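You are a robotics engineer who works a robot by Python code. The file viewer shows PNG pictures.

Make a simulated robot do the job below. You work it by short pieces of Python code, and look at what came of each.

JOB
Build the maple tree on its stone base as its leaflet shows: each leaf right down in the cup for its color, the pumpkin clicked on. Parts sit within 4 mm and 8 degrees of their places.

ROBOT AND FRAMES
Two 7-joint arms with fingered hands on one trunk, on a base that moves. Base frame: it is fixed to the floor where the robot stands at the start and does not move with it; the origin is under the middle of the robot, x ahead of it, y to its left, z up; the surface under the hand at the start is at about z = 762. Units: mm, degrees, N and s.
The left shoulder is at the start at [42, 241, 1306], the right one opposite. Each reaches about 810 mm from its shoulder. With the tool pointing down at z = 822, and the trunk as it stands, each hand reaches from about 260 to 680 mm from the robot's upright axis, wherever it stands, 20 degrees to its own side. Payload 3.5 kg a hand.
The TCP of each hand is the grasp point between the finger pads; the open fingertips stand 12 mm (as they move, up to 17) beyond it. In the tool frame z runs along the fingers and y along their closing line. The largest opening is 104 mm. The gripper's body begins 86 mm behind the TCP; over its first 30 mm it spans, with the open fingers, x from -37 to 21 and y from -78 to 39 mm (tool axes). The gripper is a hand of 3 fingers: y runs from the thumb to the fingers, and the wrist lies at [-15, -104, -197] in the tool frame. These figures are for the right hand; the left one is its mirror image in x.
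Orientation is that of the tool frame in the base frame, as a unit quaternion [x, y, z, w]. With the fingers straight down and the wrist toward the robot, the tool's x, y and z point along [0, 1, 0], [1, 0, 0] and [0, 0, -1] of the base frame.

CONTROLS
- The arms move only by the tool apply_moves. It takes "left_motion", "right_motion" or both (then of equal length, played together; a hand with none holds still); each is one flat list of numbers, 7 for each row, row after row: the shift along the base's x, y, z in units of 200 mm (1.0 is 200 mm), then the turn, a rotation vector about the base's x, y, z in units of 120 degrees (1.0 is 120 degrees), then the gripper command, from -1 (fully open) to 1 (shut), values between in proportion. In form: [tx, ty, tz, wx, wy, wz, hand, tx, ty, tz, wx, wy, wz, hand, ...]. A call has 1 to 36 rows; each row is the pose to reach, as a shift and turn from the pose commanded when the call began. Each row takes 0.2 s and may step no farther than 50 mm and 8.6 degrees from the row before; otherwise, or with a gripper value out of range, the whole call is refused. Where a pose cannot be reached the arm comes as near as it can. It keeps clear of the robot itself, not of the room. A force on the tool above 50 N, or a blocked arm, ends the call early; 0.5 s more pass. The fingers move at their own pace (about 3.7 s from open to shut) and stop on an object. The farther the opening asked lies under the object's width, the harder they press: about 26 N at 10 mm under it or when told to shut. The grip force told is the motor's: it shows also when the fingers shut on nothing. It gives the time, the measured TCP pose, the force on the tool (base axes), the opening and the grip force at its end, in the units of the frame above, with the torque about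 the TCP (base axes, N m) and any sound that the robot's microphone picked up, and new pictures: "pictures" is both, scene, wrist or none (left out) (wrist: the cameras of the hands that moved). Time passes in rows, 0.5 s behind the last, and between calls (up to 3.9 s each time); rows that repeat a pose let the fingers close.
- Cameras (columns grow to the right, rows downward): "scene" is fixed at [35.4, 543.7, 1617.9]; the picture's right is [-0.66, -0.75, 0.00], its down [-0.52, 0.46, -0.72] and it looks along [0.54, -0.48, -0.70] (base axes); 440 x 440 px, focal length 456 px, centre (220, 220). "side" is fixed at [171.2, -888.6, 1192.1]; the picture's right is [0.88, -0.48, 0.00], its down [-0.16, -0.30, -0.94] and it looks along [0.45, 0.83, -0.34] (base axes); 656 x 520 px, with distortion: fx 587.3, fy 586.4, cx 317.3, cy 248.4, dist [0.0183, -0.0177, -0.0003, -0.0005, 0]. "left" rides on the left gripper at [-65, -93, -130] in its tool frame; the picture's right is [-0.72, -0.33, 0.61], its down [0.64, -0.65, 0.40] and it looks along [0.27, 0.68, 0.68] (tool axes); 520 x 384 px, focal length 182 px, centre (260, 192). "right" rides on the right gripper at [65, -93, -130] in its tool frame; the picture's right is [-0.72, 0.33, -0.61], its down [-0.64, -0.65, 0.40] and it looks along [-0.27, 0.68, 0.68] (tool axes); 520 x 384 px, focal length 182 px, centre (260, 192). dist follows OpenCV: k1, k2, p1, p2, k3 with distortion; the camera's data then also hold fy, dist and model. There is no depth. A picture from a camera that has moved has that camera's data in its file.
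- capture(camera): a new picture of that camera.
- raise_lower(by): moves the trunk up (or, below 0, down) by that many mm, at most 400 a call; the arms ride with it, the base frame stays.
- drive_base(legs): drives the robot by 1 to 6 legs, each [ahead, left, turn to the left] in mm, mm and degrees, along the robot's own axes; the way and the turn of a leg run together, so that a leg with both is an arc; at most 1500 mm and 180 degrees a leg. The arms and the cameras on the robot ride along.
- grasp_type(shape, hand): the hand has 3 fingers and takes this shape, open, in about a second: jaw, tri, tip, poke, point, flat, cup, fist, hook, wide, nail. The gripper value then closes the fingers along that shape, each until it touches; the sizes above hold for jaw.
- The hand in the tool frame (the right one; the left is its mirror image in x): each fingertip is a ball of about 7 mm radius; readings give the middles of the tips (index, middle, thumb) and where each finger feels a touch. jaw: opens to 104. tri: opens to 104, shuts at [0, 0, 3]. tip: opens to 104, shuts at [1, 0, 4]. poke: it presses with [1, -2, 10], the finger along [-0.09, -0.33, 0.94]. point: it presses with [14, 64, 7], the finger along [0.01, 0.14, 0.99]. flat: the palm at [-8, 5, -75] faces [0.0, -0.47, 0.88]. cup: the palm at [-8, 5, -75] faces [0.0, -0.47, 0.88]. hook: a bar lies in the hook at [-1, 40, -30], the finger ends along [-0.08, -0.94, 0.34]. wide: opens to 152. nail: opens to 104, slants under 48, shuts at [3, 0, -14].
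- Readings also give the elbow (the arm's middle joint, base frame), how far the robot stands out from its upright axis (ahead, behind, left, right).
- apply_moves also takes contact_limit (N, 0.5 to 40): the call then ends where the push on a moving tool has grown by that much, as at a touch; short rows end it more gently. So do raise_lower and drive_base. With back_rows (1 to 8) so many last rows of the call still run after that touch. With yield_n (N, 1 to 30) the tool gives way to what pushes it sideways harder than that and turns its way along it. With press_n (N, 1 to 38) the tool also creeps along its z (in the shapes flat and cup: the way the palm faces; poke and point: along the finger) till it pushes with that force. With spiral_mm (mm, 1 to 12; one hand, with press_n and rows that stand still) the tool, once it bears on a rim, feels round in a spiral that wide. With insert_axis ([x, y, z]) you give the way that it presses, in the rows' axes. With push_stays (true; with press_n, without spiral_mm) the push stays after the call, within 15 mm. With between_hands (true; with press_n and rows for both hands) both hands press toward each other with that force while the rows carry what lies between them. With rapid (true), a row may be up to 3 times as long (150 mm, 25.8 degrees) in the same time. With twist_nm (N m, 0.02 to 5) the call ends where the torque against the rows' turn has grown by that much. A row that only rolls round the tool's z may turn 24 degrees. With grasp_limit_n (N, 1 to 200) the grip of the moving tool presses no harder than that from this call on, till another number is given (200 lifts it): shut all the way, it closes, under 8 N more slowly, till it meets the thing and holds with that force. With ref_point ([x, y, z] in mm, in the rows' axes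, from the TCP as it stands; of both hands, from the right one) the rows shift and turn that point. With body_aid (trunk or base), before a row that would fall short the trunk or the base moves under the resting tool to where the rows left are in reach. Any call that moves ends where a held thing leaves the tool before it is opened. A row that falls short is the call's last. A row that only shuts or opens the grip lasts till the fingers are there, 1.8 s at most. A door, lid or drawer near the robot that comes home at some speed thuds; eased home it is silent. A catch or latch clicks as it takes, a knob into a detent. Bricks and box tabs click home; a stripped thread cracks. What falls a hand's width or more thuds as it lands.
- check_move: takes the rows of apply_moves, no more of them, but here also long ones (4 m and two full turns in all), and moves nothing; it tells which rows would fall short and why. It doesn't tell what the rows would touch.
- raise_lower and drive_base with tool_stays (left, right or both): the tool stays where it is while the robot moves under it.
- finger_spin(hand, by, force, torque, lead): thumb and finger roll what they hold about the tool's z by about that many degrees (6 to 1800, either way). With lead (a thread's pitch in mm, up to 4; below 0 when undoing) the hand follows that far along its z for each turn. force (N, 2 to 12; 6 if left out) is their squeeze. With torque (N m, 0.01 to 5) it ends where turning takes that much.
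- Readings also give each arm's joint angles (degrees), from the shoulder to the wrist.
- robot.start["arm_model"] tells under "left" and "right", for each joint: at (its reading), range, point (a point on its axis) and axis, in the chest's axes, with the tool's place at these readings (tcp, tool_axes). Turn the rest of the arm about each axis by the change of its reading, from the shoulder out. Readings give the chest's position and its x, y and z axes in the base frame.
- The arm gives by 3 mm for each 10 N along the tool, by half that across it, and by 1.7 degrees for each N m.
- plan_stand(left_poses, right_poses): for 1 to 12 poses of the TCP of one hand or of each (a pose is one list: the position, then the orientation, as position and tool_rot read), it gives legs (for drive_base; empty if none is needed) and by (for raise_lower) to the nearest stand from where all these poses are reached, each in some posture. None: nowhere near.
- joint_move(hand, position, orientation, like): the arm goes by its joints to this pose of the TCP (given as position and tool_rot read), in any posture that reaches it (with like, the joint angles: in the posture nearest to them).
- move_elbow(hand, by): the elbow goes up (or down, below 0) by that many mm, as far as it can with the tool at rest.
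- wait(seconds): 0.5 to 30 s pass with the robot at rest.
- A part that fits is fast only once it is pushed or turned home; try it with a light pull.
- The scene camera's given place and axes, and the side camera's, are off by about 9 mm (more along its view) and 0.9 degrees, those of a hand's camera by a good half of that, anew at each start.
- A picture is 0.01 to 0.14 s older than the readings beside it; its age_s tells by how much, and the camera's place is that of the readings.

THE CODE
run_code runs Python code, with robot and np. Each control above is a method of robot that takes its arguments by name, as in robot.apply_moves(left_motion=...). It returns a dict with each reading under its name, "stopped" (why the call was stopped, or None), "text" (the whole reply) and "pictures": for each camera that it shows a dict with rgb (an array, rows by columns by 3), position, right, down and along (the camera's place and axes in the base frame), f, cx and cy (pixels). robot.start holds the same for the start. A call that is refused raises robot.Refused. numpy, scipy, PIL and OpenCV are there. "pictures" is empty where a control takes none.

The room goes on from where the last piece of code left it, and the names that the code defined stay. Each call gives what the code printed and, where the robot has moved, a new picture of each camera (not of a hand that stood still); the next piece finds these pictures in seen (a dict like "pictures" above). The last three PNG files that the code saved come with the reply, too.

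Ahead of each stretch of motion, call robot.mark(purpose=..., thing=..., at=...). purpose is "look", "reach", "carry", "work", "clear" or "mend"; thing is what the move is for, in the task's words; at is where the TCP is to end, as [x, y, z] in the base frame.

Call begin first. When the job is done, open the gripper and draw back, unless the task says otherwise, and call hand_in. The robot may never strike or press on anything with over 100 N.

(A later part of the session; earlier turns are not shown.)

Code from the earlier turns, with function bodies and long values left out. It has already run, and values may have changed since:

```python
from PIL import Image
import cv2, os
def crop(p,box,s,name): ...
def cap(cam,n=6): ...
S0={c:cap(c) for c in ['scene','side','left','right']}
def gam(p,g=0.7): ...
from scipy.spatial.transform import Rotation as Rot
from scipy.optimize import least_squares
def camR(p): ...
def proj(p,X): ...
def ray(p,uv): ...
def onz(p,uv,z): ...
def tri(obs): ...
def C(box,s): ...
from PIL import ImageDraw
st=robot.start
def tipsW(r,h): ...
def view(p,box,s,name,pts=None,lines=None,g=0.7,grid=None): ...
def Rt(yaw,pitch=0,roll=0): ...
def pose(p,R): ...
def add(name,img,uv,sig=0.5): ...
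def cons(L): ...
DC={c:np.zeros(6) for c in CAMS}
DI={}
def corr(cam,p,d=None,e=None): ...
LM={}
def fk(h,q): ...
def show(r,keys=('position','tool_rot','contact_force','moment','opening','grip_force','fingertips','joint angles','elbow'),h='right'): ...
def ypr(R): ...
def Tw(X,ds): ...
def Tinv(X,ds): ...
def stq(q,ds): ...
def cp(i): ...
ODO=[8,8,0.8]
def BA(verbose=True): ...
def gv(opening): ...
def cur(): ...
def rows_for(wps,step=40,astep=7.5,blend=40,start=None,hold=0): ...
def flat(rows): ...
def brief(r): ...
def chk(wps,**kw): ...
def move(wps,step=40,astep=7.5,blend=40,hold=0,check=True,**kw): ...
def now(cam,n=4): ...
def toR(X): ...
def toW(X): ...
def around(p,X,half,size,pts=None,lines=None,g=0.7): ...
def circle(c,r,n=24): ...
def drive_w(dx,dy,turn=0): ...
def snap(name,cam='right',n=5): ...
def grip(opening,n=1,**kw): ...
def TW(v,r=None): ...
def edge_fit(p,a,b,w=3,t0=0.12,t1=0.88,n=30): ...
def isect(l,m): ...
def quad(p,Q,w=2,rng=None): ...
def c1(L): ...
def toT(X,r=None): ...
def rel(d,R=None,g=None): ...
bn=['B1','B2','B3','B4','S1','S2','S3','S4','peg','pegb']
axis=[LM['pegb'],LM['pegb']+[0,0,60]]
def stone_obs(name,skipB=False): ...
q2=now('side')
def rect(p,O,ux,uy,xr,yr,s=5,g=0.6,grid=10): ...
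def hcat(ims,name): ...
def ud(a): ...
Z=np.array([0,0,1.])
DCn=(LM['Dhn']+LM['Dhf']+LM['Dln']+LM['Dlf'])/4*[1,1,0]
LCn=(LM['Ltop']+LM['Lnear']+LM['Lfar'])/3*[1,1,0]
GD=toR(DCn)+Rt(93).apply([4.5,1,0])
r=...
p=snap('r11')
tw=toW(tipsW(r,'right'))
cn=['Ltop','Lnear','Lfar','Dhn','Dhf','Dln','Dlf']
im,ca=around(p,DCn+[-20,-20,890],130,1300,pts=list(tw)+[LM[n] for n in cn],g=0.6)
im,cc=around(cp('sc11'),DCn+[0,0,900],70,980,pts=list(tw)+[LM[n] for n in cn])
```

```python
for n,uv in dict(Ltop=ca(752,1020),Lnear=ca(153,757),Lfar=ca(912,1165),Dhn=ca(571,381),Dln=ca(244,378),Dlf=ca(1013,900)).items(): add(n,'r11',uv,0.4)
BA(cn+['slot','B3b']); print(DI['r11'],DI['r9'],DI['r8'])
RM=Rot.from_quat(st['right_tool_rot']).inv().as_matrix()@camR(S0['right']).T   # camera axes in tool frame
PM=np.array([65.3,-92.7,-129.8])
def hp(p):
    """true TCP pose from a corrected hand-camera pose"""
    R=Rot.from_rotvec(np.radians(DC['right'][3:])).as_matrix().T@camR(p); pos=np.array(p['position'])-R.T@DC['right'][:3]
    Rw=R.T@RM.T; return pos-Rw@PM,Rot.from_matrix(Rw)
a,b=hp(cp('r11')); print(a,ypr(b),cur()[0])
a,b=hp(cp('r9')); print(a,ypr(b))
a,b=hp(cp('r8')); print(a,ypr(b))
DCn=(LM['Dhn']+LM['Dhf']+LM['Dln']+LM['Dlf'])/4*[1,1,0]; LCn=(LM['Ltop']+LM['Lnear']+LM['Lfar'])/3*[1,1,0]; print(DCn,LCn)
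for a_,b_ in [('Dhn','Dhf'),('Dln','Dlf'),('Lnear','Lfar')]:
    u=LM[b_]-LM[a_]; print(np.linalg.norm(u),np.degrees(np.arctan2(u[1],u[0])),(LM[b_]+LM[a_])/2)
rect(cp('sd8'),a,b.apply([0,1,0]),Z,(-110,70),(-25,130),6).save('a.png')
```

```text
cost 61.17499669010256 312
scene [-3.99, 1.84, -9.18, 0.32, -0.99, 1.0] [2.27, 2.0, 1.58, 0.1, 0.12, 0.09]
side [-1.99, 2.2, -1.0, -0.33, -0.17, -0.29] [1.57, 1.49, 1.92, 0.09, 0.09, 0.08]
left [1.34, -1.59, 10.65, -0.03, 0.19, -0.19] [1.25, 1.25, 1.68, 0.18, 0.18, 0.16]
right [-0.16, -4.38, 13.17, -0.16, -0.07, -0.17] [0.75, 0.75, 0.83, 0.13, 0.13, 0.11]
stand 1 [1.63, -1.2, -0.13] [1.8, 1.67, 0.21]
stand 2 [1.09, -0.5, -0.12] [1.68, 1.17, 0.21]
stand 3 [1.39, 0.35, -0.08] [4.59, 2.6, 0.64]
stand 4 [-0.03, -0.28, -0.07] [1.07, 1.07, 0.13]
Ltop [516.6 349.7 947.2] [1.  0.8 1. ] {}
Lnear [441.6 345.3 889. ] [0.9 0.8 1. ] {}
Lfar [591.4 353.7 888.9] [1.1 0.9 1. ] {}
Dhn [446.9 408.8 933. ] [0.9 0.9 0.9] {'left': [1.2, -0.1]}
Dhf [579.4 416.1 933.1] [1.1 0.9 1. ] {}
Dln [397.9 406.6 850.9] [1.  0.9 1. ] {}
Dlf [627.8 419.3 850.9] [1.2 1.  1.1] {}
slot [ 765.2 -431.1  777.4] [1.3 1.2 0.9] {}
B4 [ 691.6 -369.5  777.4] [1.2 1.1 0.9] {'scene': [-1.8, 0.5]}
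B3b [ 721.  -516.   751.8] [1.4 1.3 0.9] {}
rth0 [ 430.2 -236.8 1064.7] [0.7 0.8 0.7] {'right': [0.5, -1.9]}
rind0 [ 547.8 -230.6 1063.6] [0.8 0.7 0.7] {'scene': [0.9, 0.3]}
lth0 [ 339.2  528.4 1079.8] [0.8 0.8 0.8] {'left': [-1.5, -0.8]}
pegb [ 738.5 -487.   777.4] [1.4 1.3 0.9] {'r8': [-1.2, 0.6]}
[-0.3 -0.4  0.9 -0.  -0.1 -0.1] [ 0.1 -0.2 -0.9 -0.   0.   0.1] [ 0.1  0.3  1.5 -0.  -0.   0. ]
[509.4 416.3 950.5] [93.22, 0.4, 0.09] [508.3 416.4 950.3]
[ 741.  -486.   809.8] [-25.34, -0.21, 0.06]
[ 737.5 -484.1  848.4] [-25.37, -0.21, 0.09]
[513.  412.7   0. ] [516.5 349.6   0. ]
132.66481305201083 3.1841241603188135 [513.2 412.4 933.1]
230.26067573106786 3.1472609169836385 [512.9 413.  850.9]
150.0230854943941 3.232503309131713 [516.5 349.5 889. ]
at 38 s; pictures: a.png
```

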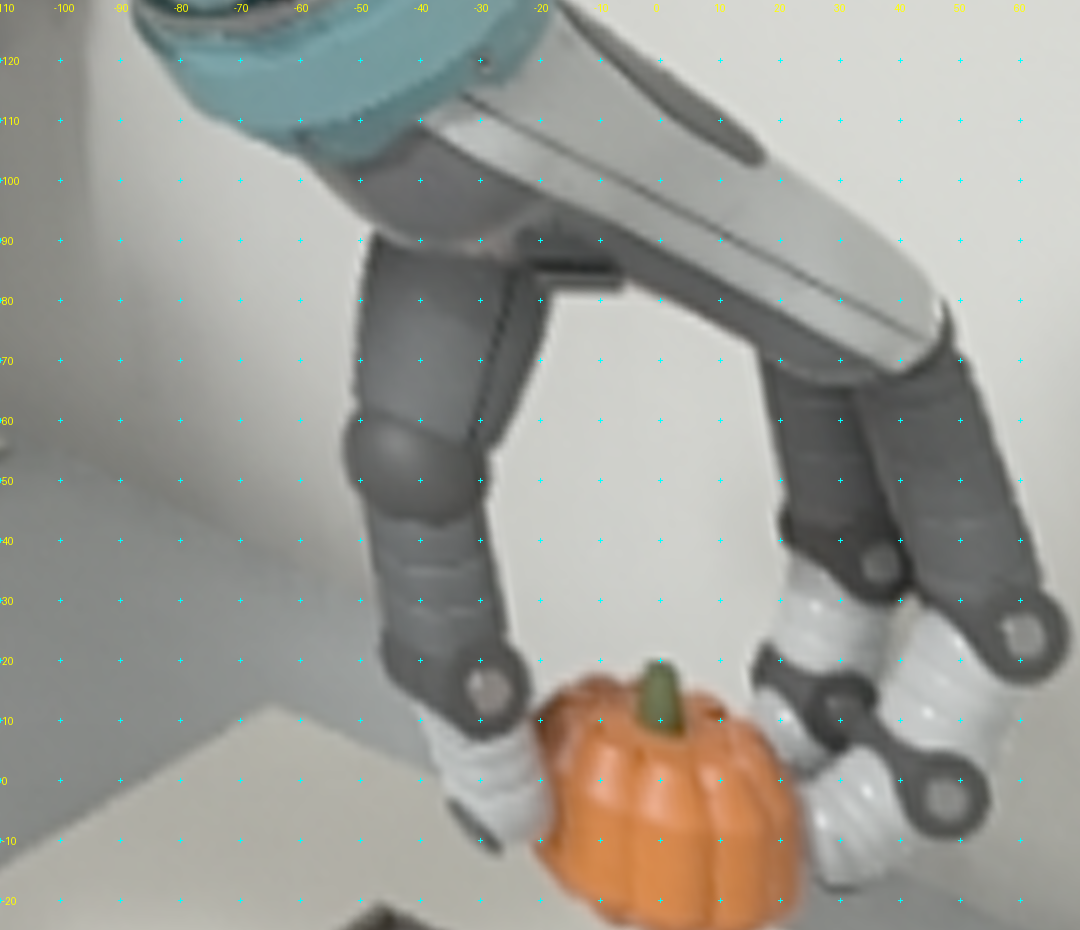

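```python
ODO[:]=[2,2,0.2]
a,b=hp(cp('r11')); T=DCn+Rt(93.2).apply([4.5,1.2,0]); T[2]=899; d=T-a; print(T,d)
r=move([rel([d[0],d[1],-20],Rt(93.2),gv(25)),rel(d)],step=14,blend=5,contact_limit=5)
p=snap('r12'); tw=toW(tipsW(r,'right'))
im,ca=around(p,DCn+[-20,-10,890],110,1320,pts=list(tw)+[LM[n] for n in cn],g=0.6); im.save('a.png')
im,cc=around(now('scene'),DCn+[0,0,900],50,1000,pts=list(tw)+[LM[n] for n in cn]); im.save('c.png')
```

```text
[508.5 413.7 899. ] [ -0.9  -2.7 -51.5]
t 41.0 stop: None | pos [508.4, 414.7, 899.6] ypr [93.32, 0.11, -0.23] F [-0.4, 0.4, 0.2] M [0.01, -0.01, -0.04] open 23.0 grip 0.0
    tips [[5.9, 18.8, 3.9], [-11.3, 19.8, 3.9], [-0.4, -19.9, 2.8]] q [47.5, 5.0, -37.8, 58.5, 36.5, -57.2, -13.9] elbow [475.0, 35.7, 1105.2] chest [127.3, -11.3, 1307.7]
     right joints allow a turn about the tool's z of [90.0, -30.0]
box (122, 128) s 6.0
box (41, 277) s 10.0
at 41 s; pictures: scene, right, side, a.png, c.png
```

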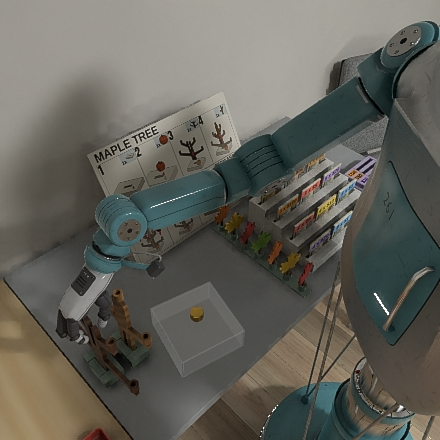

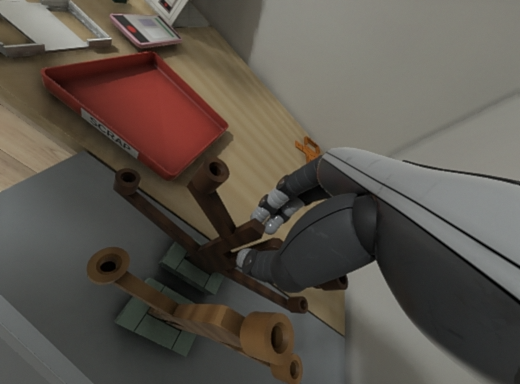

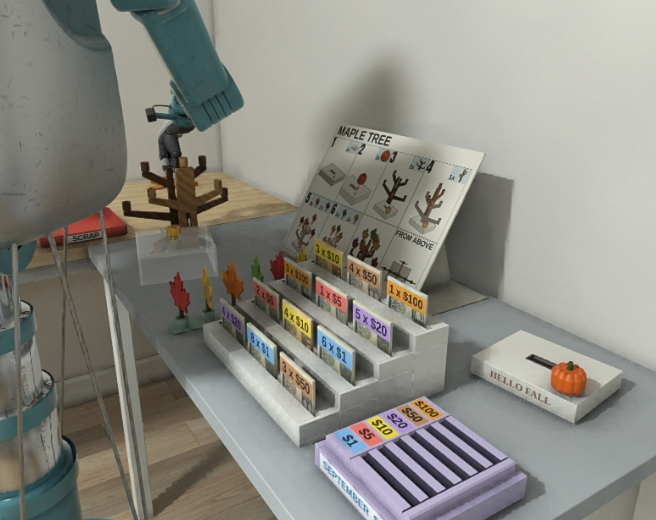

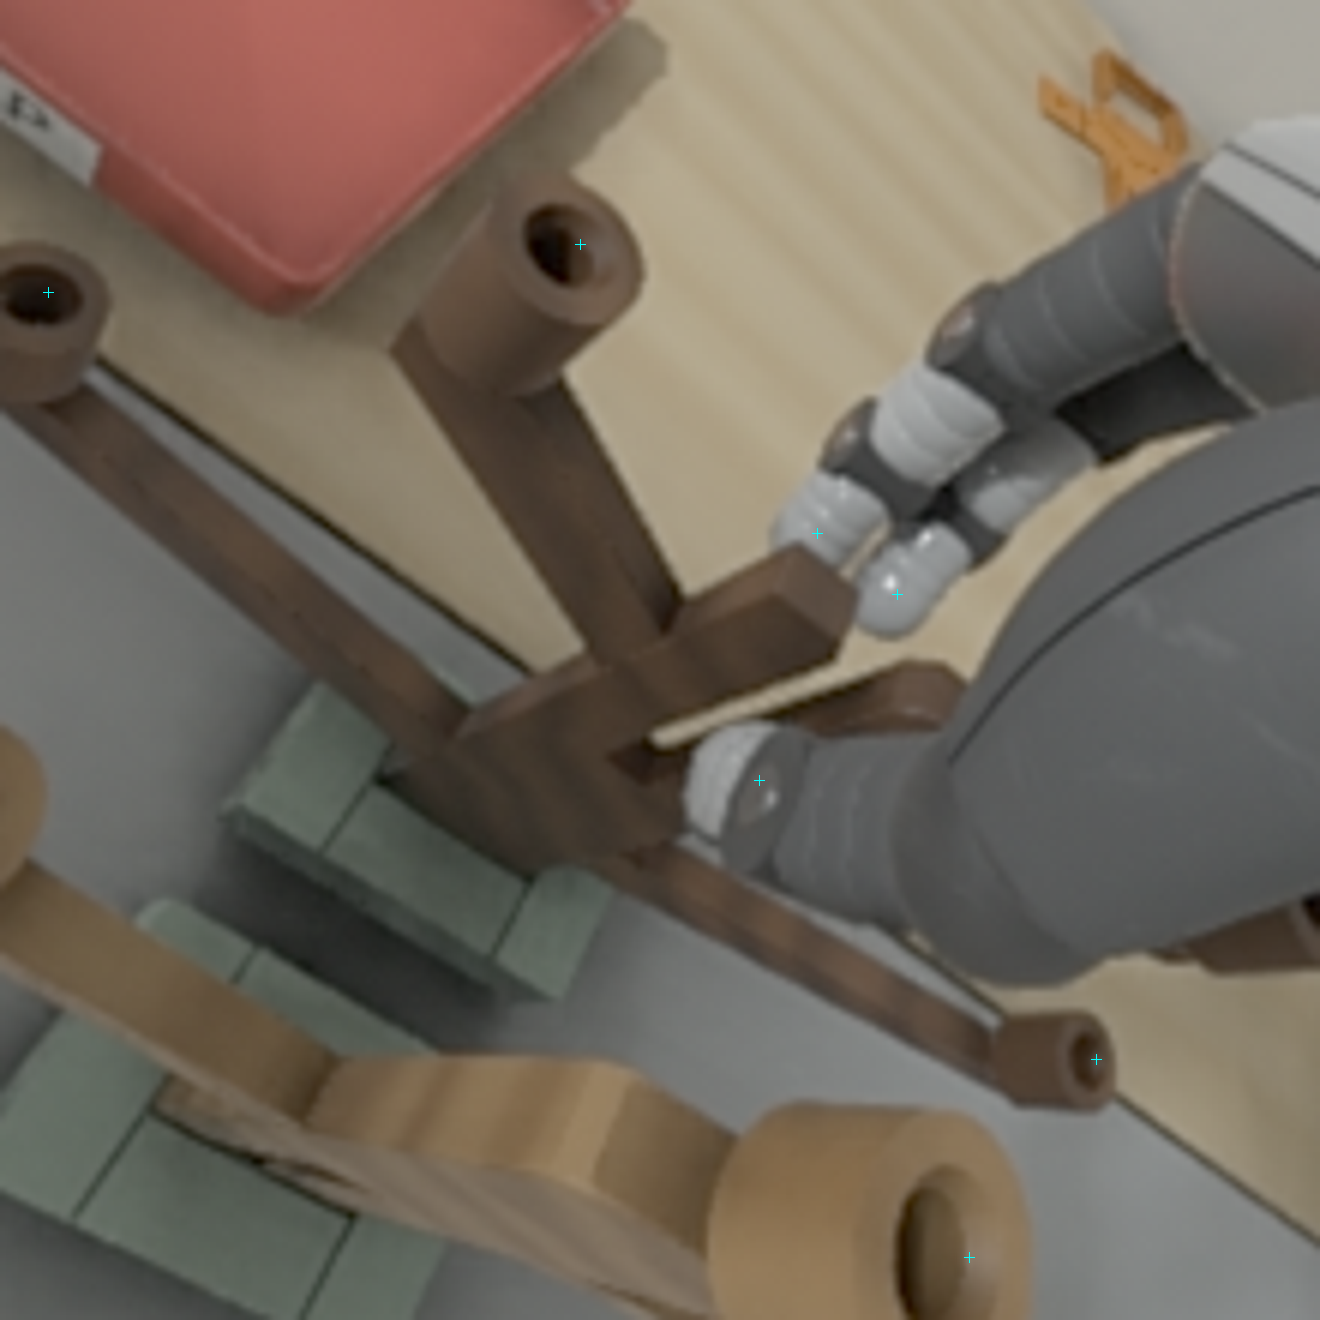

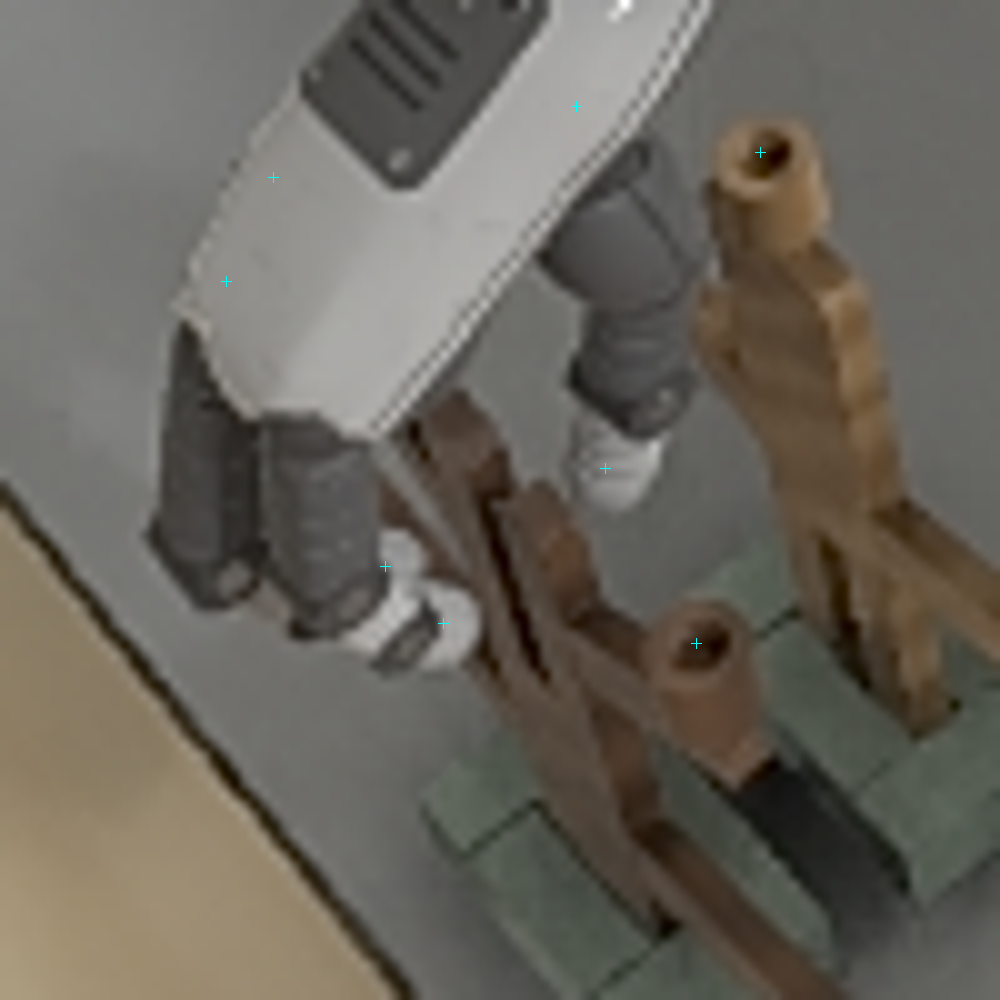

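```python
for n,uv in dict(Ltop=ca(950,1262),Dhn=ca(569,246),Dln=ca(41,295),Dlf=ca(1090,1060)).items(): add(n,'r12',uv,0.4)
BA([]); a,b=hp(cp('r12')); print(a,ypr(b)); e=b.inv().apply(DCn+[0,0,896]-a); print('plate in tool',e)
if abs(e[0]+4.5)<1.5 and abs(e[1]+0.5)<2.5:
    r=grip(0,n=2)
    p=snap('r13'); tw=toW(tipsW(r,'right'))
    view(p,(122,128,342,348),6,'a.png',pts=list(tw)+[LM[n] for n in cn],g=0.6)
    im,cc=around(now('scene'),DCn+[0,0,900],50,1000,pts=list(tw)+[LM[n] for n in cn]); im.save('c.png')
```

```text
cost 62.72056648311176 320
scene [-3.79, 2.01, -9.2, 0.32, -0.98, 1.03] [2.16, 1.97, 1.48, 0.1, 0.11, 0.09]
side [-1.61, 1.97, -1.1, -0.31, -0.14, -0.29] [1.5, 1.48, 1.78, 0.09, 0.09, 0.08]
left [1.41, -1.53, 10.44, 0.0, 0.18, -0.19] [1.24, 1.24, 1.63, 0.17, 0.18, 0.16]
right [0.16, -4.31, 13.31, -0.14, -0.06, -0.16] [0.7, 0.7, 0.79, 0.12, 0.12, 0.1]
stand 1 [0.98, -0.71, -0.08] [1.27, 1.26, 0.14]
stand 2 [0.63, -0.33, -0.07] [1.13, 0.94, 0.13]
stand 3 [0.64, 0.39, -0.03] [1.5, 1.3, 0.17]
stand 4 [-0.14, -0.06, -0.04] [0.84, 0.84, 0.1]
Dhn [446.5 408.7 933. ] [0.8 0.8 0.9] {'left': [1.3, -0.1]}
B4 [ 691.6 -369.5  777.3] [1.1 1.  0.9] {'scene': [-1.8, 0.5]}
rth0 [ 430.2 -236.9 1064.8] [0.7 0.7 0.7] {'right': [0.4, -1.9]}
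rind0 [ 547.8 -230.6 1063.6] [0.8 0.7 0.7] {'scene': [0.9, 0.2]}
lth0 [ 339.   528.4 1079.7] [0.8 0.8 0.8] {'left': [-1.6, -0.9]}
pegb [ 738.6 -487.   777.4] [1.2 1.2 0.9] {'r8': [-1.2, 0.6]}
[508.7 414.6 898.3] [93.32, 0.15, -0.19]
plate in tool [-4.2 -2.1  2.3]
t 42.5 stop: None | pos [508.3, 414.7, 899.3] ypr [93.21, 0.11, -0.12] F [-0.3, 0.5, -0.1] M [0.05, 0.04, -0.07] open 0.3 grip 26.3
    tips [[6.5, 3.8, 2.8], [-9.9, 4.6, 3.1], [-1.3, -5.7, 1.8]] q [47.4, 5.0, -37.7, 58.5, 36.5, -57.1, -13.8] elbow [475.0, 35.7, 1105.2] chest [127.3, -11.2, 1307.7]
     left_mean force [-0.13, -0.06, 0.24]
     right_mean force [0.12, -0.15, 0.09]
     right_touch [[6.7, -0.5, 3.0], [-9.8, 1.5, 3.1], [-3.3, -8.0, 0.8]]
     right joints allow a turn about the tool's z of [90.0, -30.0]
box (41, 277) s 10.0
at 43 s; pictures: scene, right, side, a.png, c.png
```

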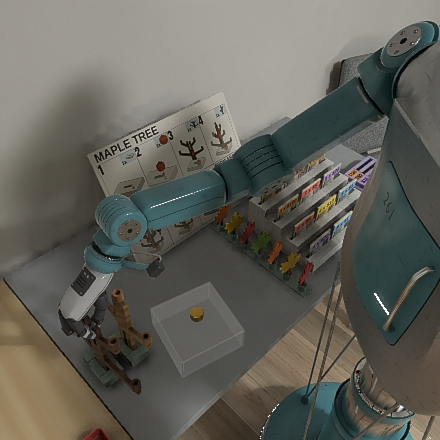

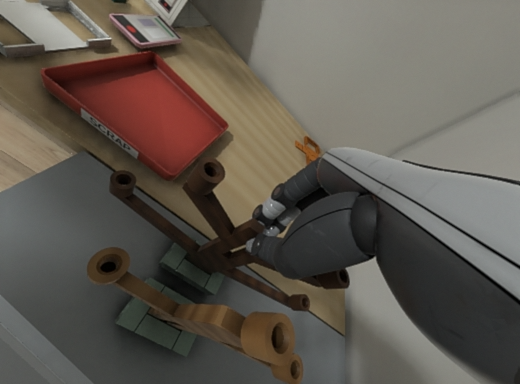

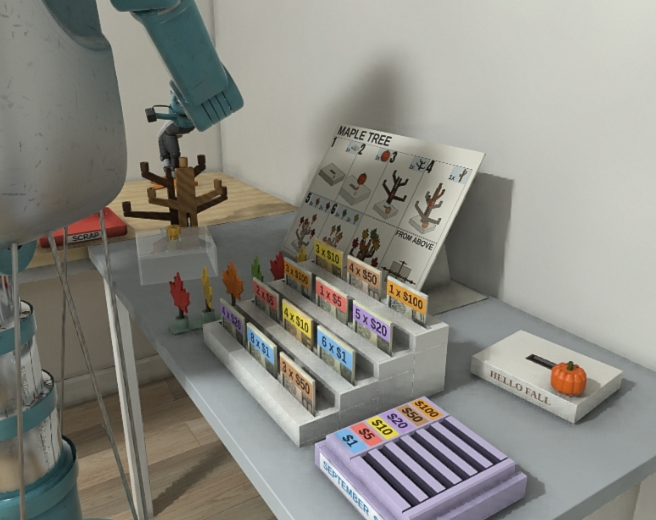

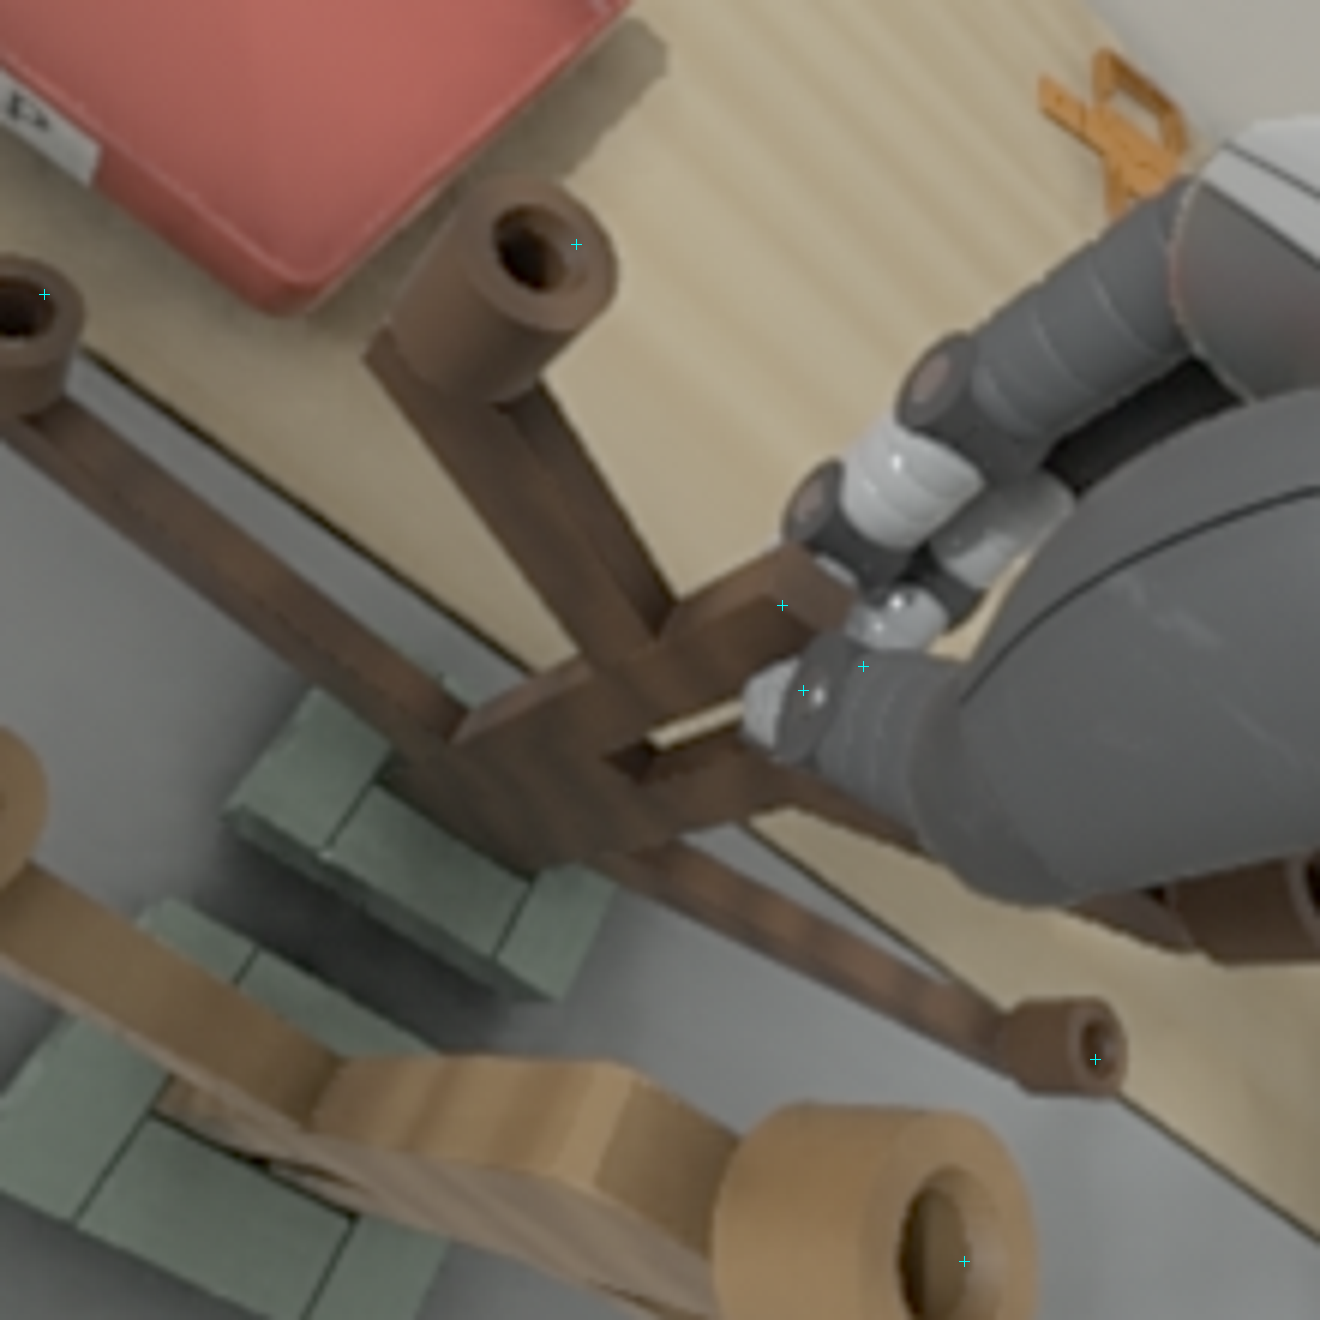

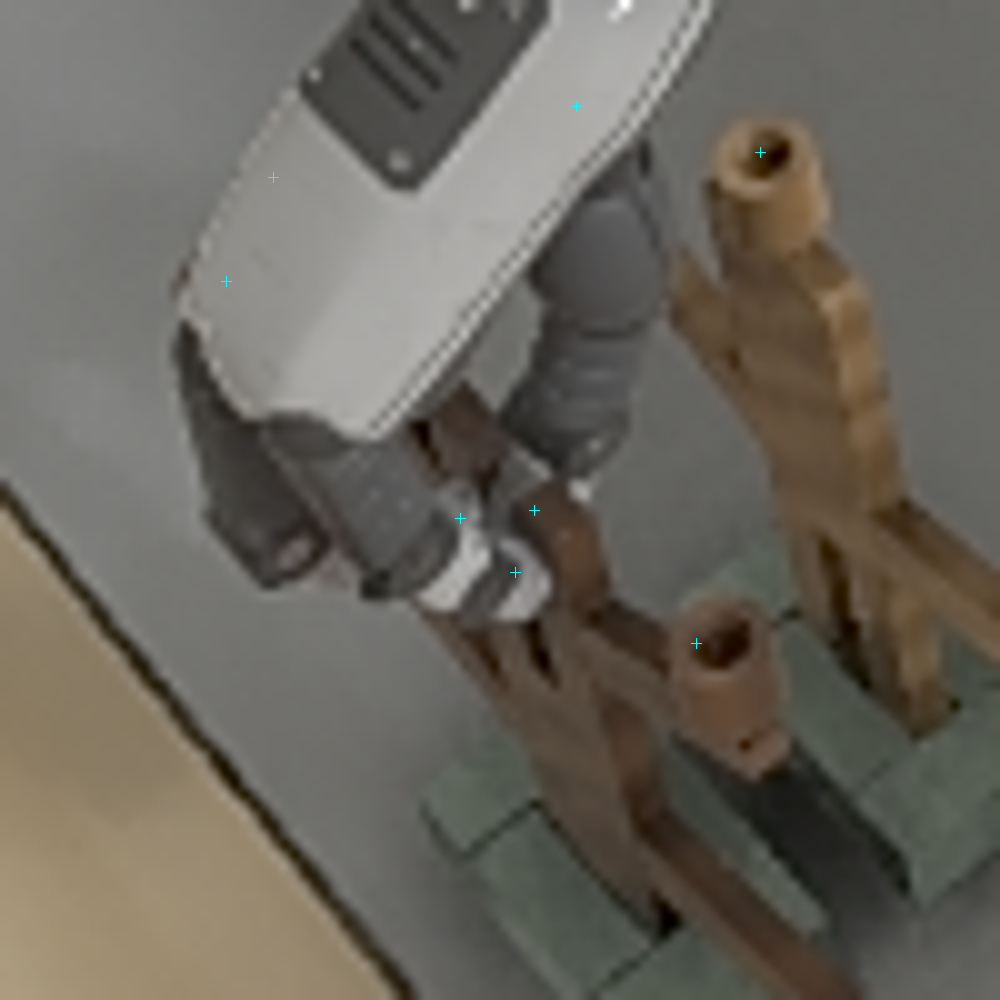

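```python
robot.mark(purpose='mend',thing='dark trunk plate',at=[508,414,899])
r=grip(22,n=1)
p=snap('r14'); tw=toW(tipsW(r,'right'))
view(p,(102,128,362,384),5,'a.png',pts=list(tw)+[LM[n] for n in cn],g=0.6)
im,cc=around(now('scene'),DCn+[0,0,880],60,1020,pts=list(tw)+[LM[n] for n in cn]); im.save('c.png')
```

```text
t 44.1 stop: None | pos [508.5, 416.0, 899.1] ypr [93.32, 0.33, -0.35] F [0.1, 4.7, -0.7] M [0.05, -0.01, 0.03] open 26.7 grip 0.1
    tips [[6.3, 17.6, 3.7], [-11.1, 18.7, 3.7], [-0.9, -20.5, 1.9]] q [47.5, 4.9, -37.8, 58.3, 36.5, -56.9, -14.0] elbow [473.6, 37.5, 1103.2] chest [127.5, -10.7, 1307.7]
     left_mean force [0.0, 0.12, -0.12]
     right_mean force [-0.14, 1.26, -1.08]
     right_touch [None, None, [0.8, -19.8, 2.0]]
     right joints allow a turn about the tool's z of [90.0, -30.0]
box (33, 273) s 8.5
at 44 s; pictures: scene, right, side, a.png, c.png
```

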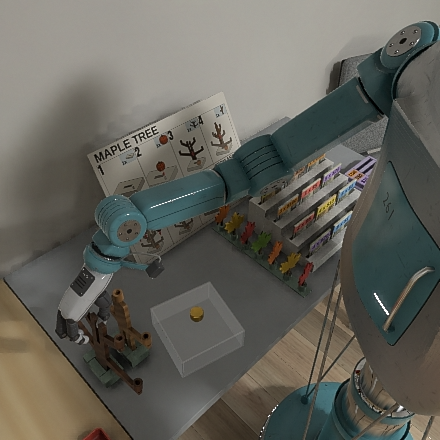

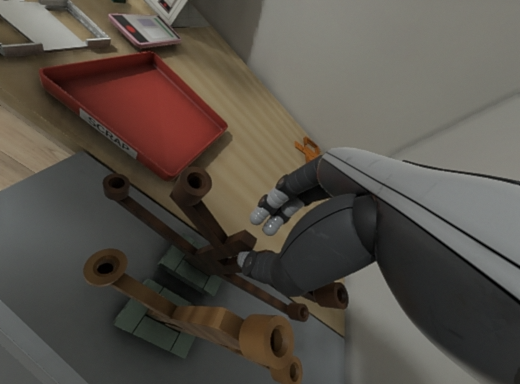

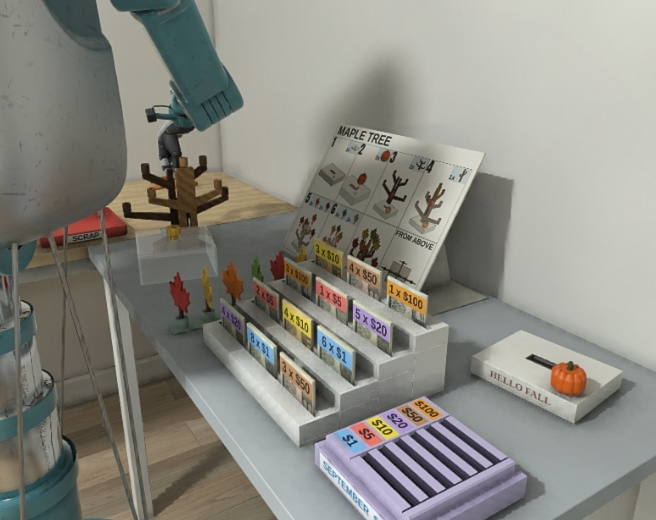

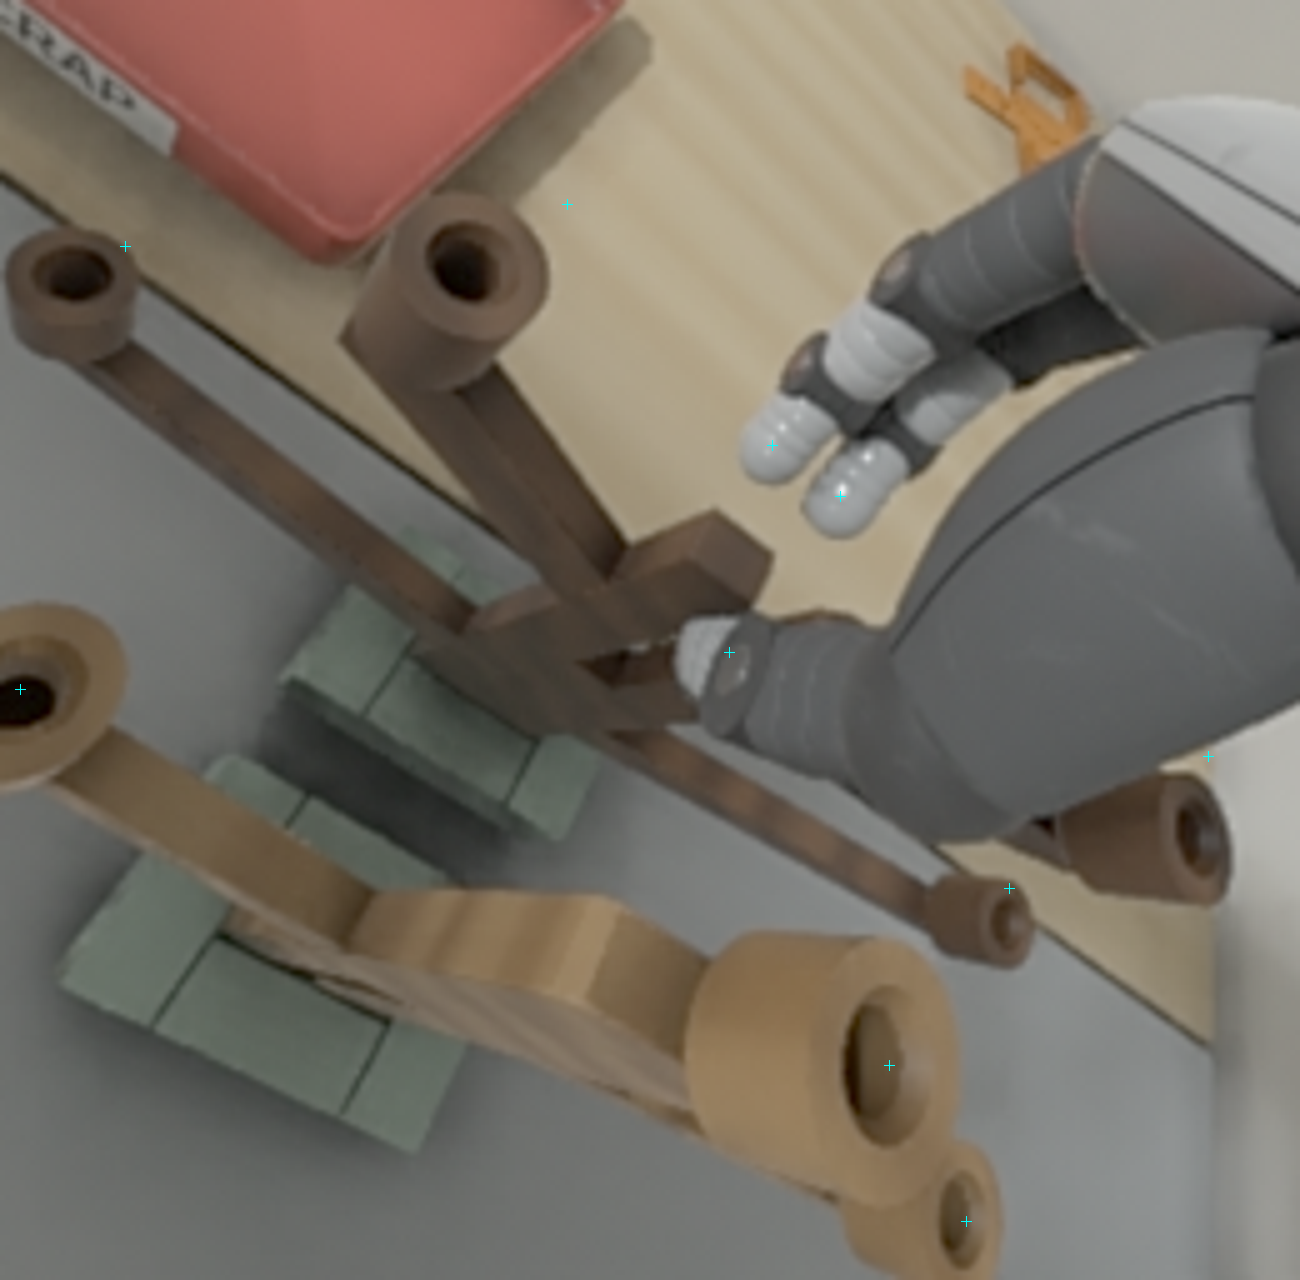

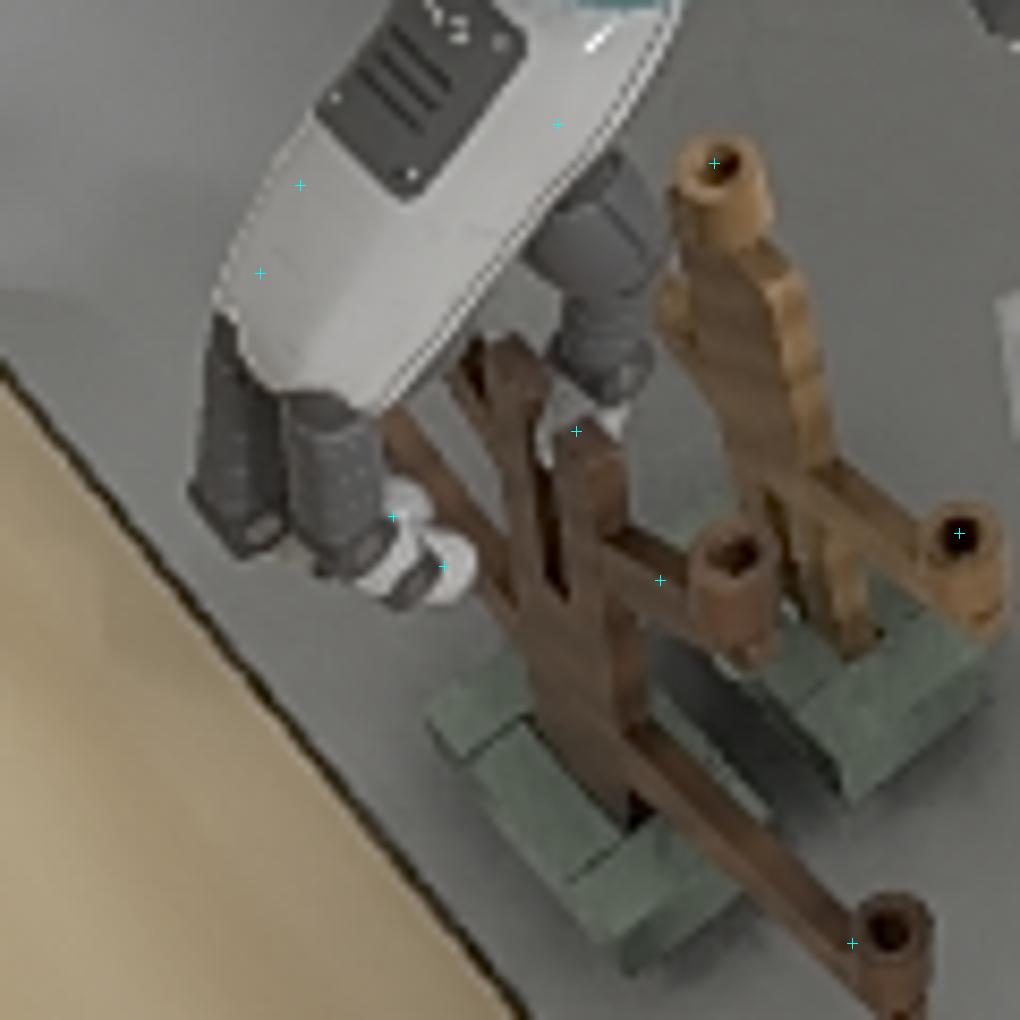

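```python
r=move([rel([0,0,6],None,gv(35))],step=1.5,blend=0.1,hold=2)
p=snap('r15'); tw=toW(tipsW(r,'right'))
view(p,(102,128,362,384),4,'a.png',pts=list(tw)+[LM[n] for n in cn],g=0.6)
im,cc=around(now('scene'),DCn+[0,0,880],60,1020,pts=list(tw)+[LM[n] for n in cn]); im.save('c.png')
```

```text
t 46.0 stop: None | pos [508.3, 415.1, 904.3] ypr [93.32, -0.11, 0.0] F [0.6, -0.2, 0.8] M [0.01, 0.0, -0.01] open 34.4 grip 0.0
    tips [[6.7, 24.1, 4.1], [-10.8, 23.8, 4.5], [1.1, -26.8, 3.4]] q [47.8, 5.1, -37.7, 59.3, 36.7, -58.5, -13.4] elbow [477.4, 37.1, 1105.1] chest [127.2, -11.4, 1307.7]
     left_mean force [-0.31, 0.27, -0.04]
     right_mean force [-0.24, -0.4, 0.07]
     right joints allow a turn about the tool's z of [90.0, -30.0]
box (33, 273) s 8.5
at 46 s; pictures: scene, right, side, a.png, c.png
```

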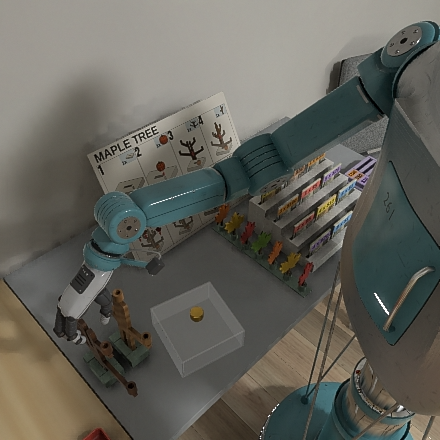

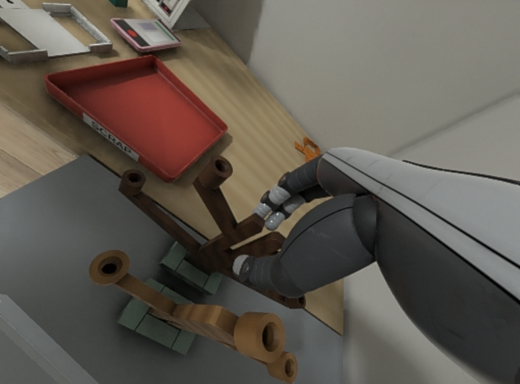

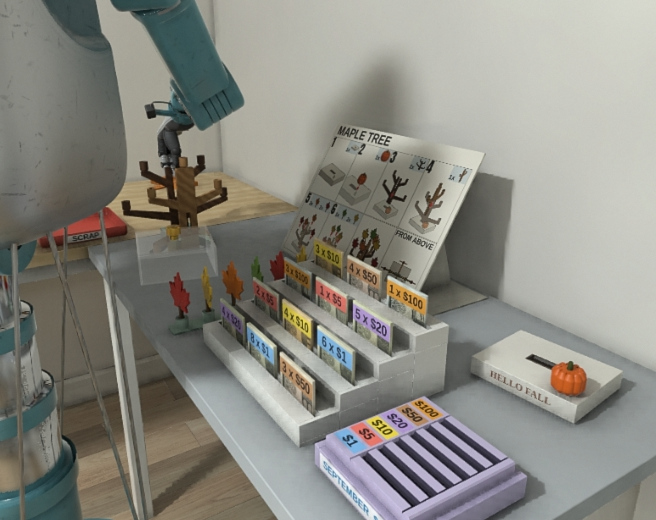

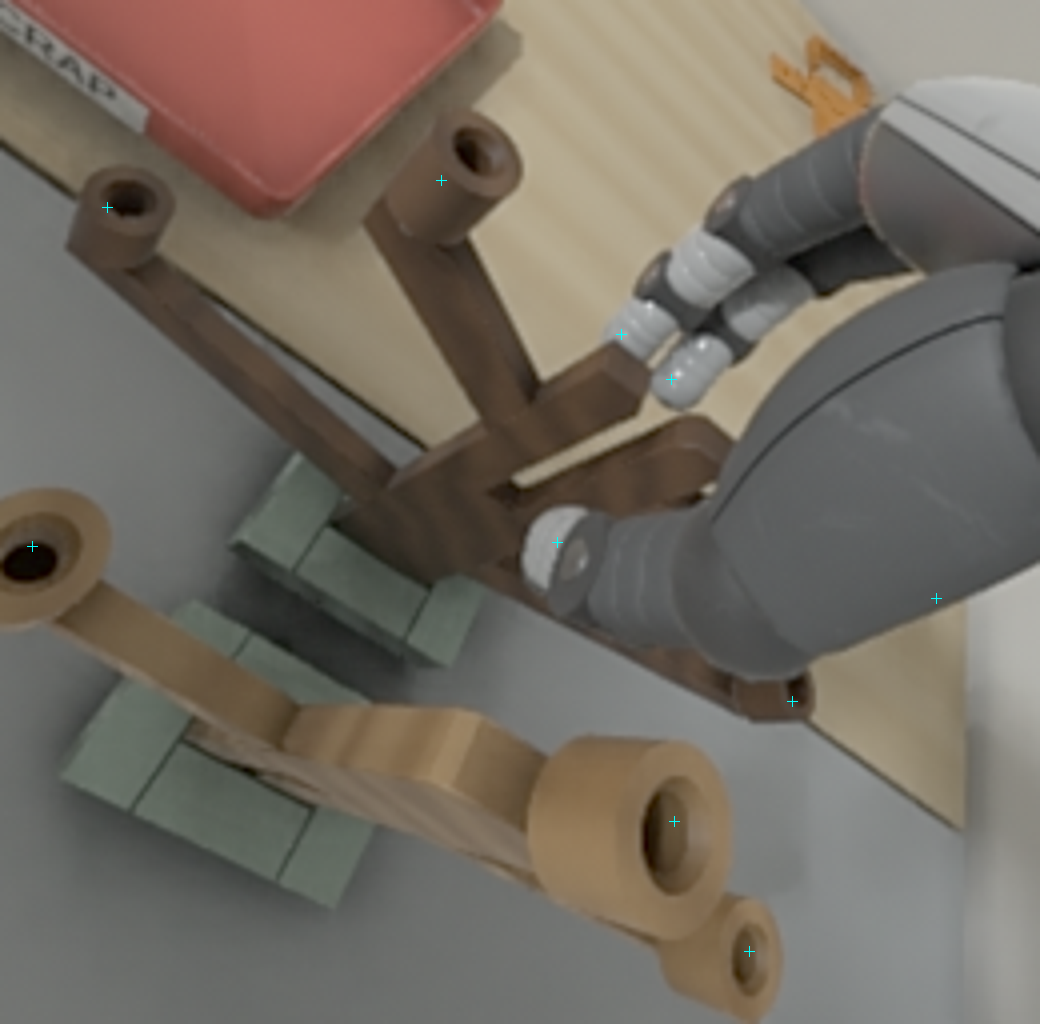

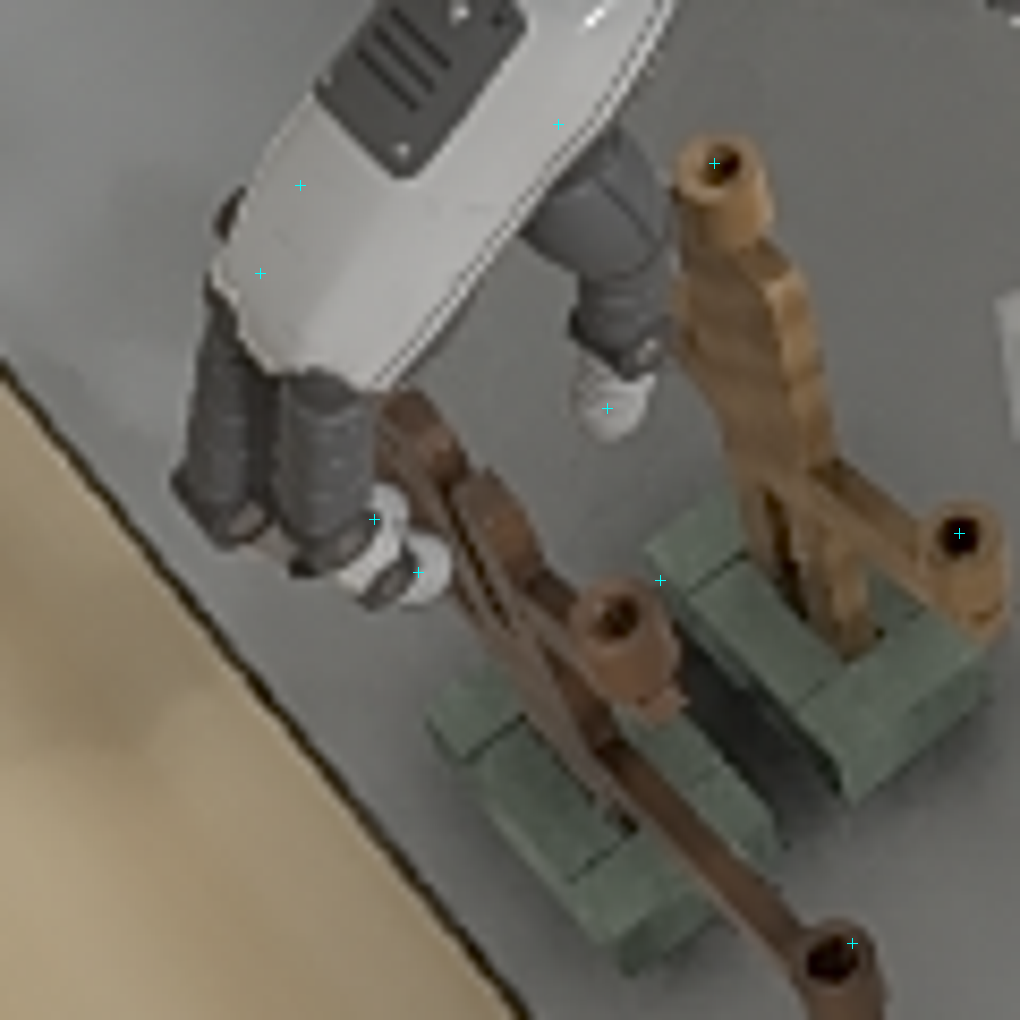

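```python
ca=C((102,128),4)
for n,uv in dict(Ltop=ca(678,836),Lnear=ca(36,553),Lfar=ca(752,958)).items(): add(n,'r15',uv,0.5)
BA(False); p=cp('r15'); a,b=hp(p); print(a,ypr(b))
# dark plate model: origin bottom centre, x along plate, z up
DM={'hn':[-66.3,0,178.5],'hf':[66.3,0,178.5],'ln':[-115.1,0,96.3],'lf':[115.1,0,96.3]}
def fitpose(obs,x0,prior=None):
    def f(x):
        R=Rot.from_euler('ZYX',x[3:],degrees=True); r=[(proj(p,R.apply(m)+x[:3])[0]-uv)/s for p,m,uv,s in obs]
        if prior is not None: r.append((x-np.array(x0))/np.array(prior))
        return np.concatenate(r)
    s=least_squares(f,np.array(x0,float)); print('fit',s.x.round(2).tolist(),'res',s.fun.round(1),'sd',np.sqrt(np.diag(np.linalg.inv(s.jac.T@s.jac))).round(2).tolist()); return s.x[:3],Rot.from_euler('ZYX',s.x[3:],degrees=True)
q=now('scene')
o,R=fitpose([(p,DM['hn'],ca(481,152),.5),(p,DM['ln'],ca(129,199),.5),(p,DM['lf'],ca(795,688),1),(q,DM['hn'],cc(616,616),.5),(q,DM['ln'],cc(833,958),.5)],[513,412.7,754.5,3.2,0,0],[1.5,1.5,1,5,5,5])
print('centre at 885',R.apply([0,0,131])+o)
ims=[rect(p,o+R.apply([0,-4.5,0]),R.apply([1,0,0]),R.apply([0,0,1]),(-60,25),(85,175),7,grid=5),rect(cp('r2'),DCn+[0,-4.5,754.5],ud(3.2),Z,(-50,50),(85,175),7,grid=5)]
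hcat(ims,'a.png')
rect(cp('side'),DCn+[0,0,754.5],ud(3.2),Z,(-130,10),(30,190),7,grid=10).save('b.png')
```

```text
[507.9 414.  904.8] [93.29, -0.12, 0.05]
fit [512.3, 412.01, 754.46, 3.35, 0.36, -3.7] res [-0.7  0.   0.2 -0.1  0.3 -0.2 -1.  -0.7 -0.2 -0.1 -0.5 -0.5 -0.   0.   0.1 -0.7] sd [0.59, 0.92, 0.53, 0.29, 0.23, 0.37]
centre at 885 [512.6 420.5 885.2]
at 46 s; pictures: a.png, b.png
```

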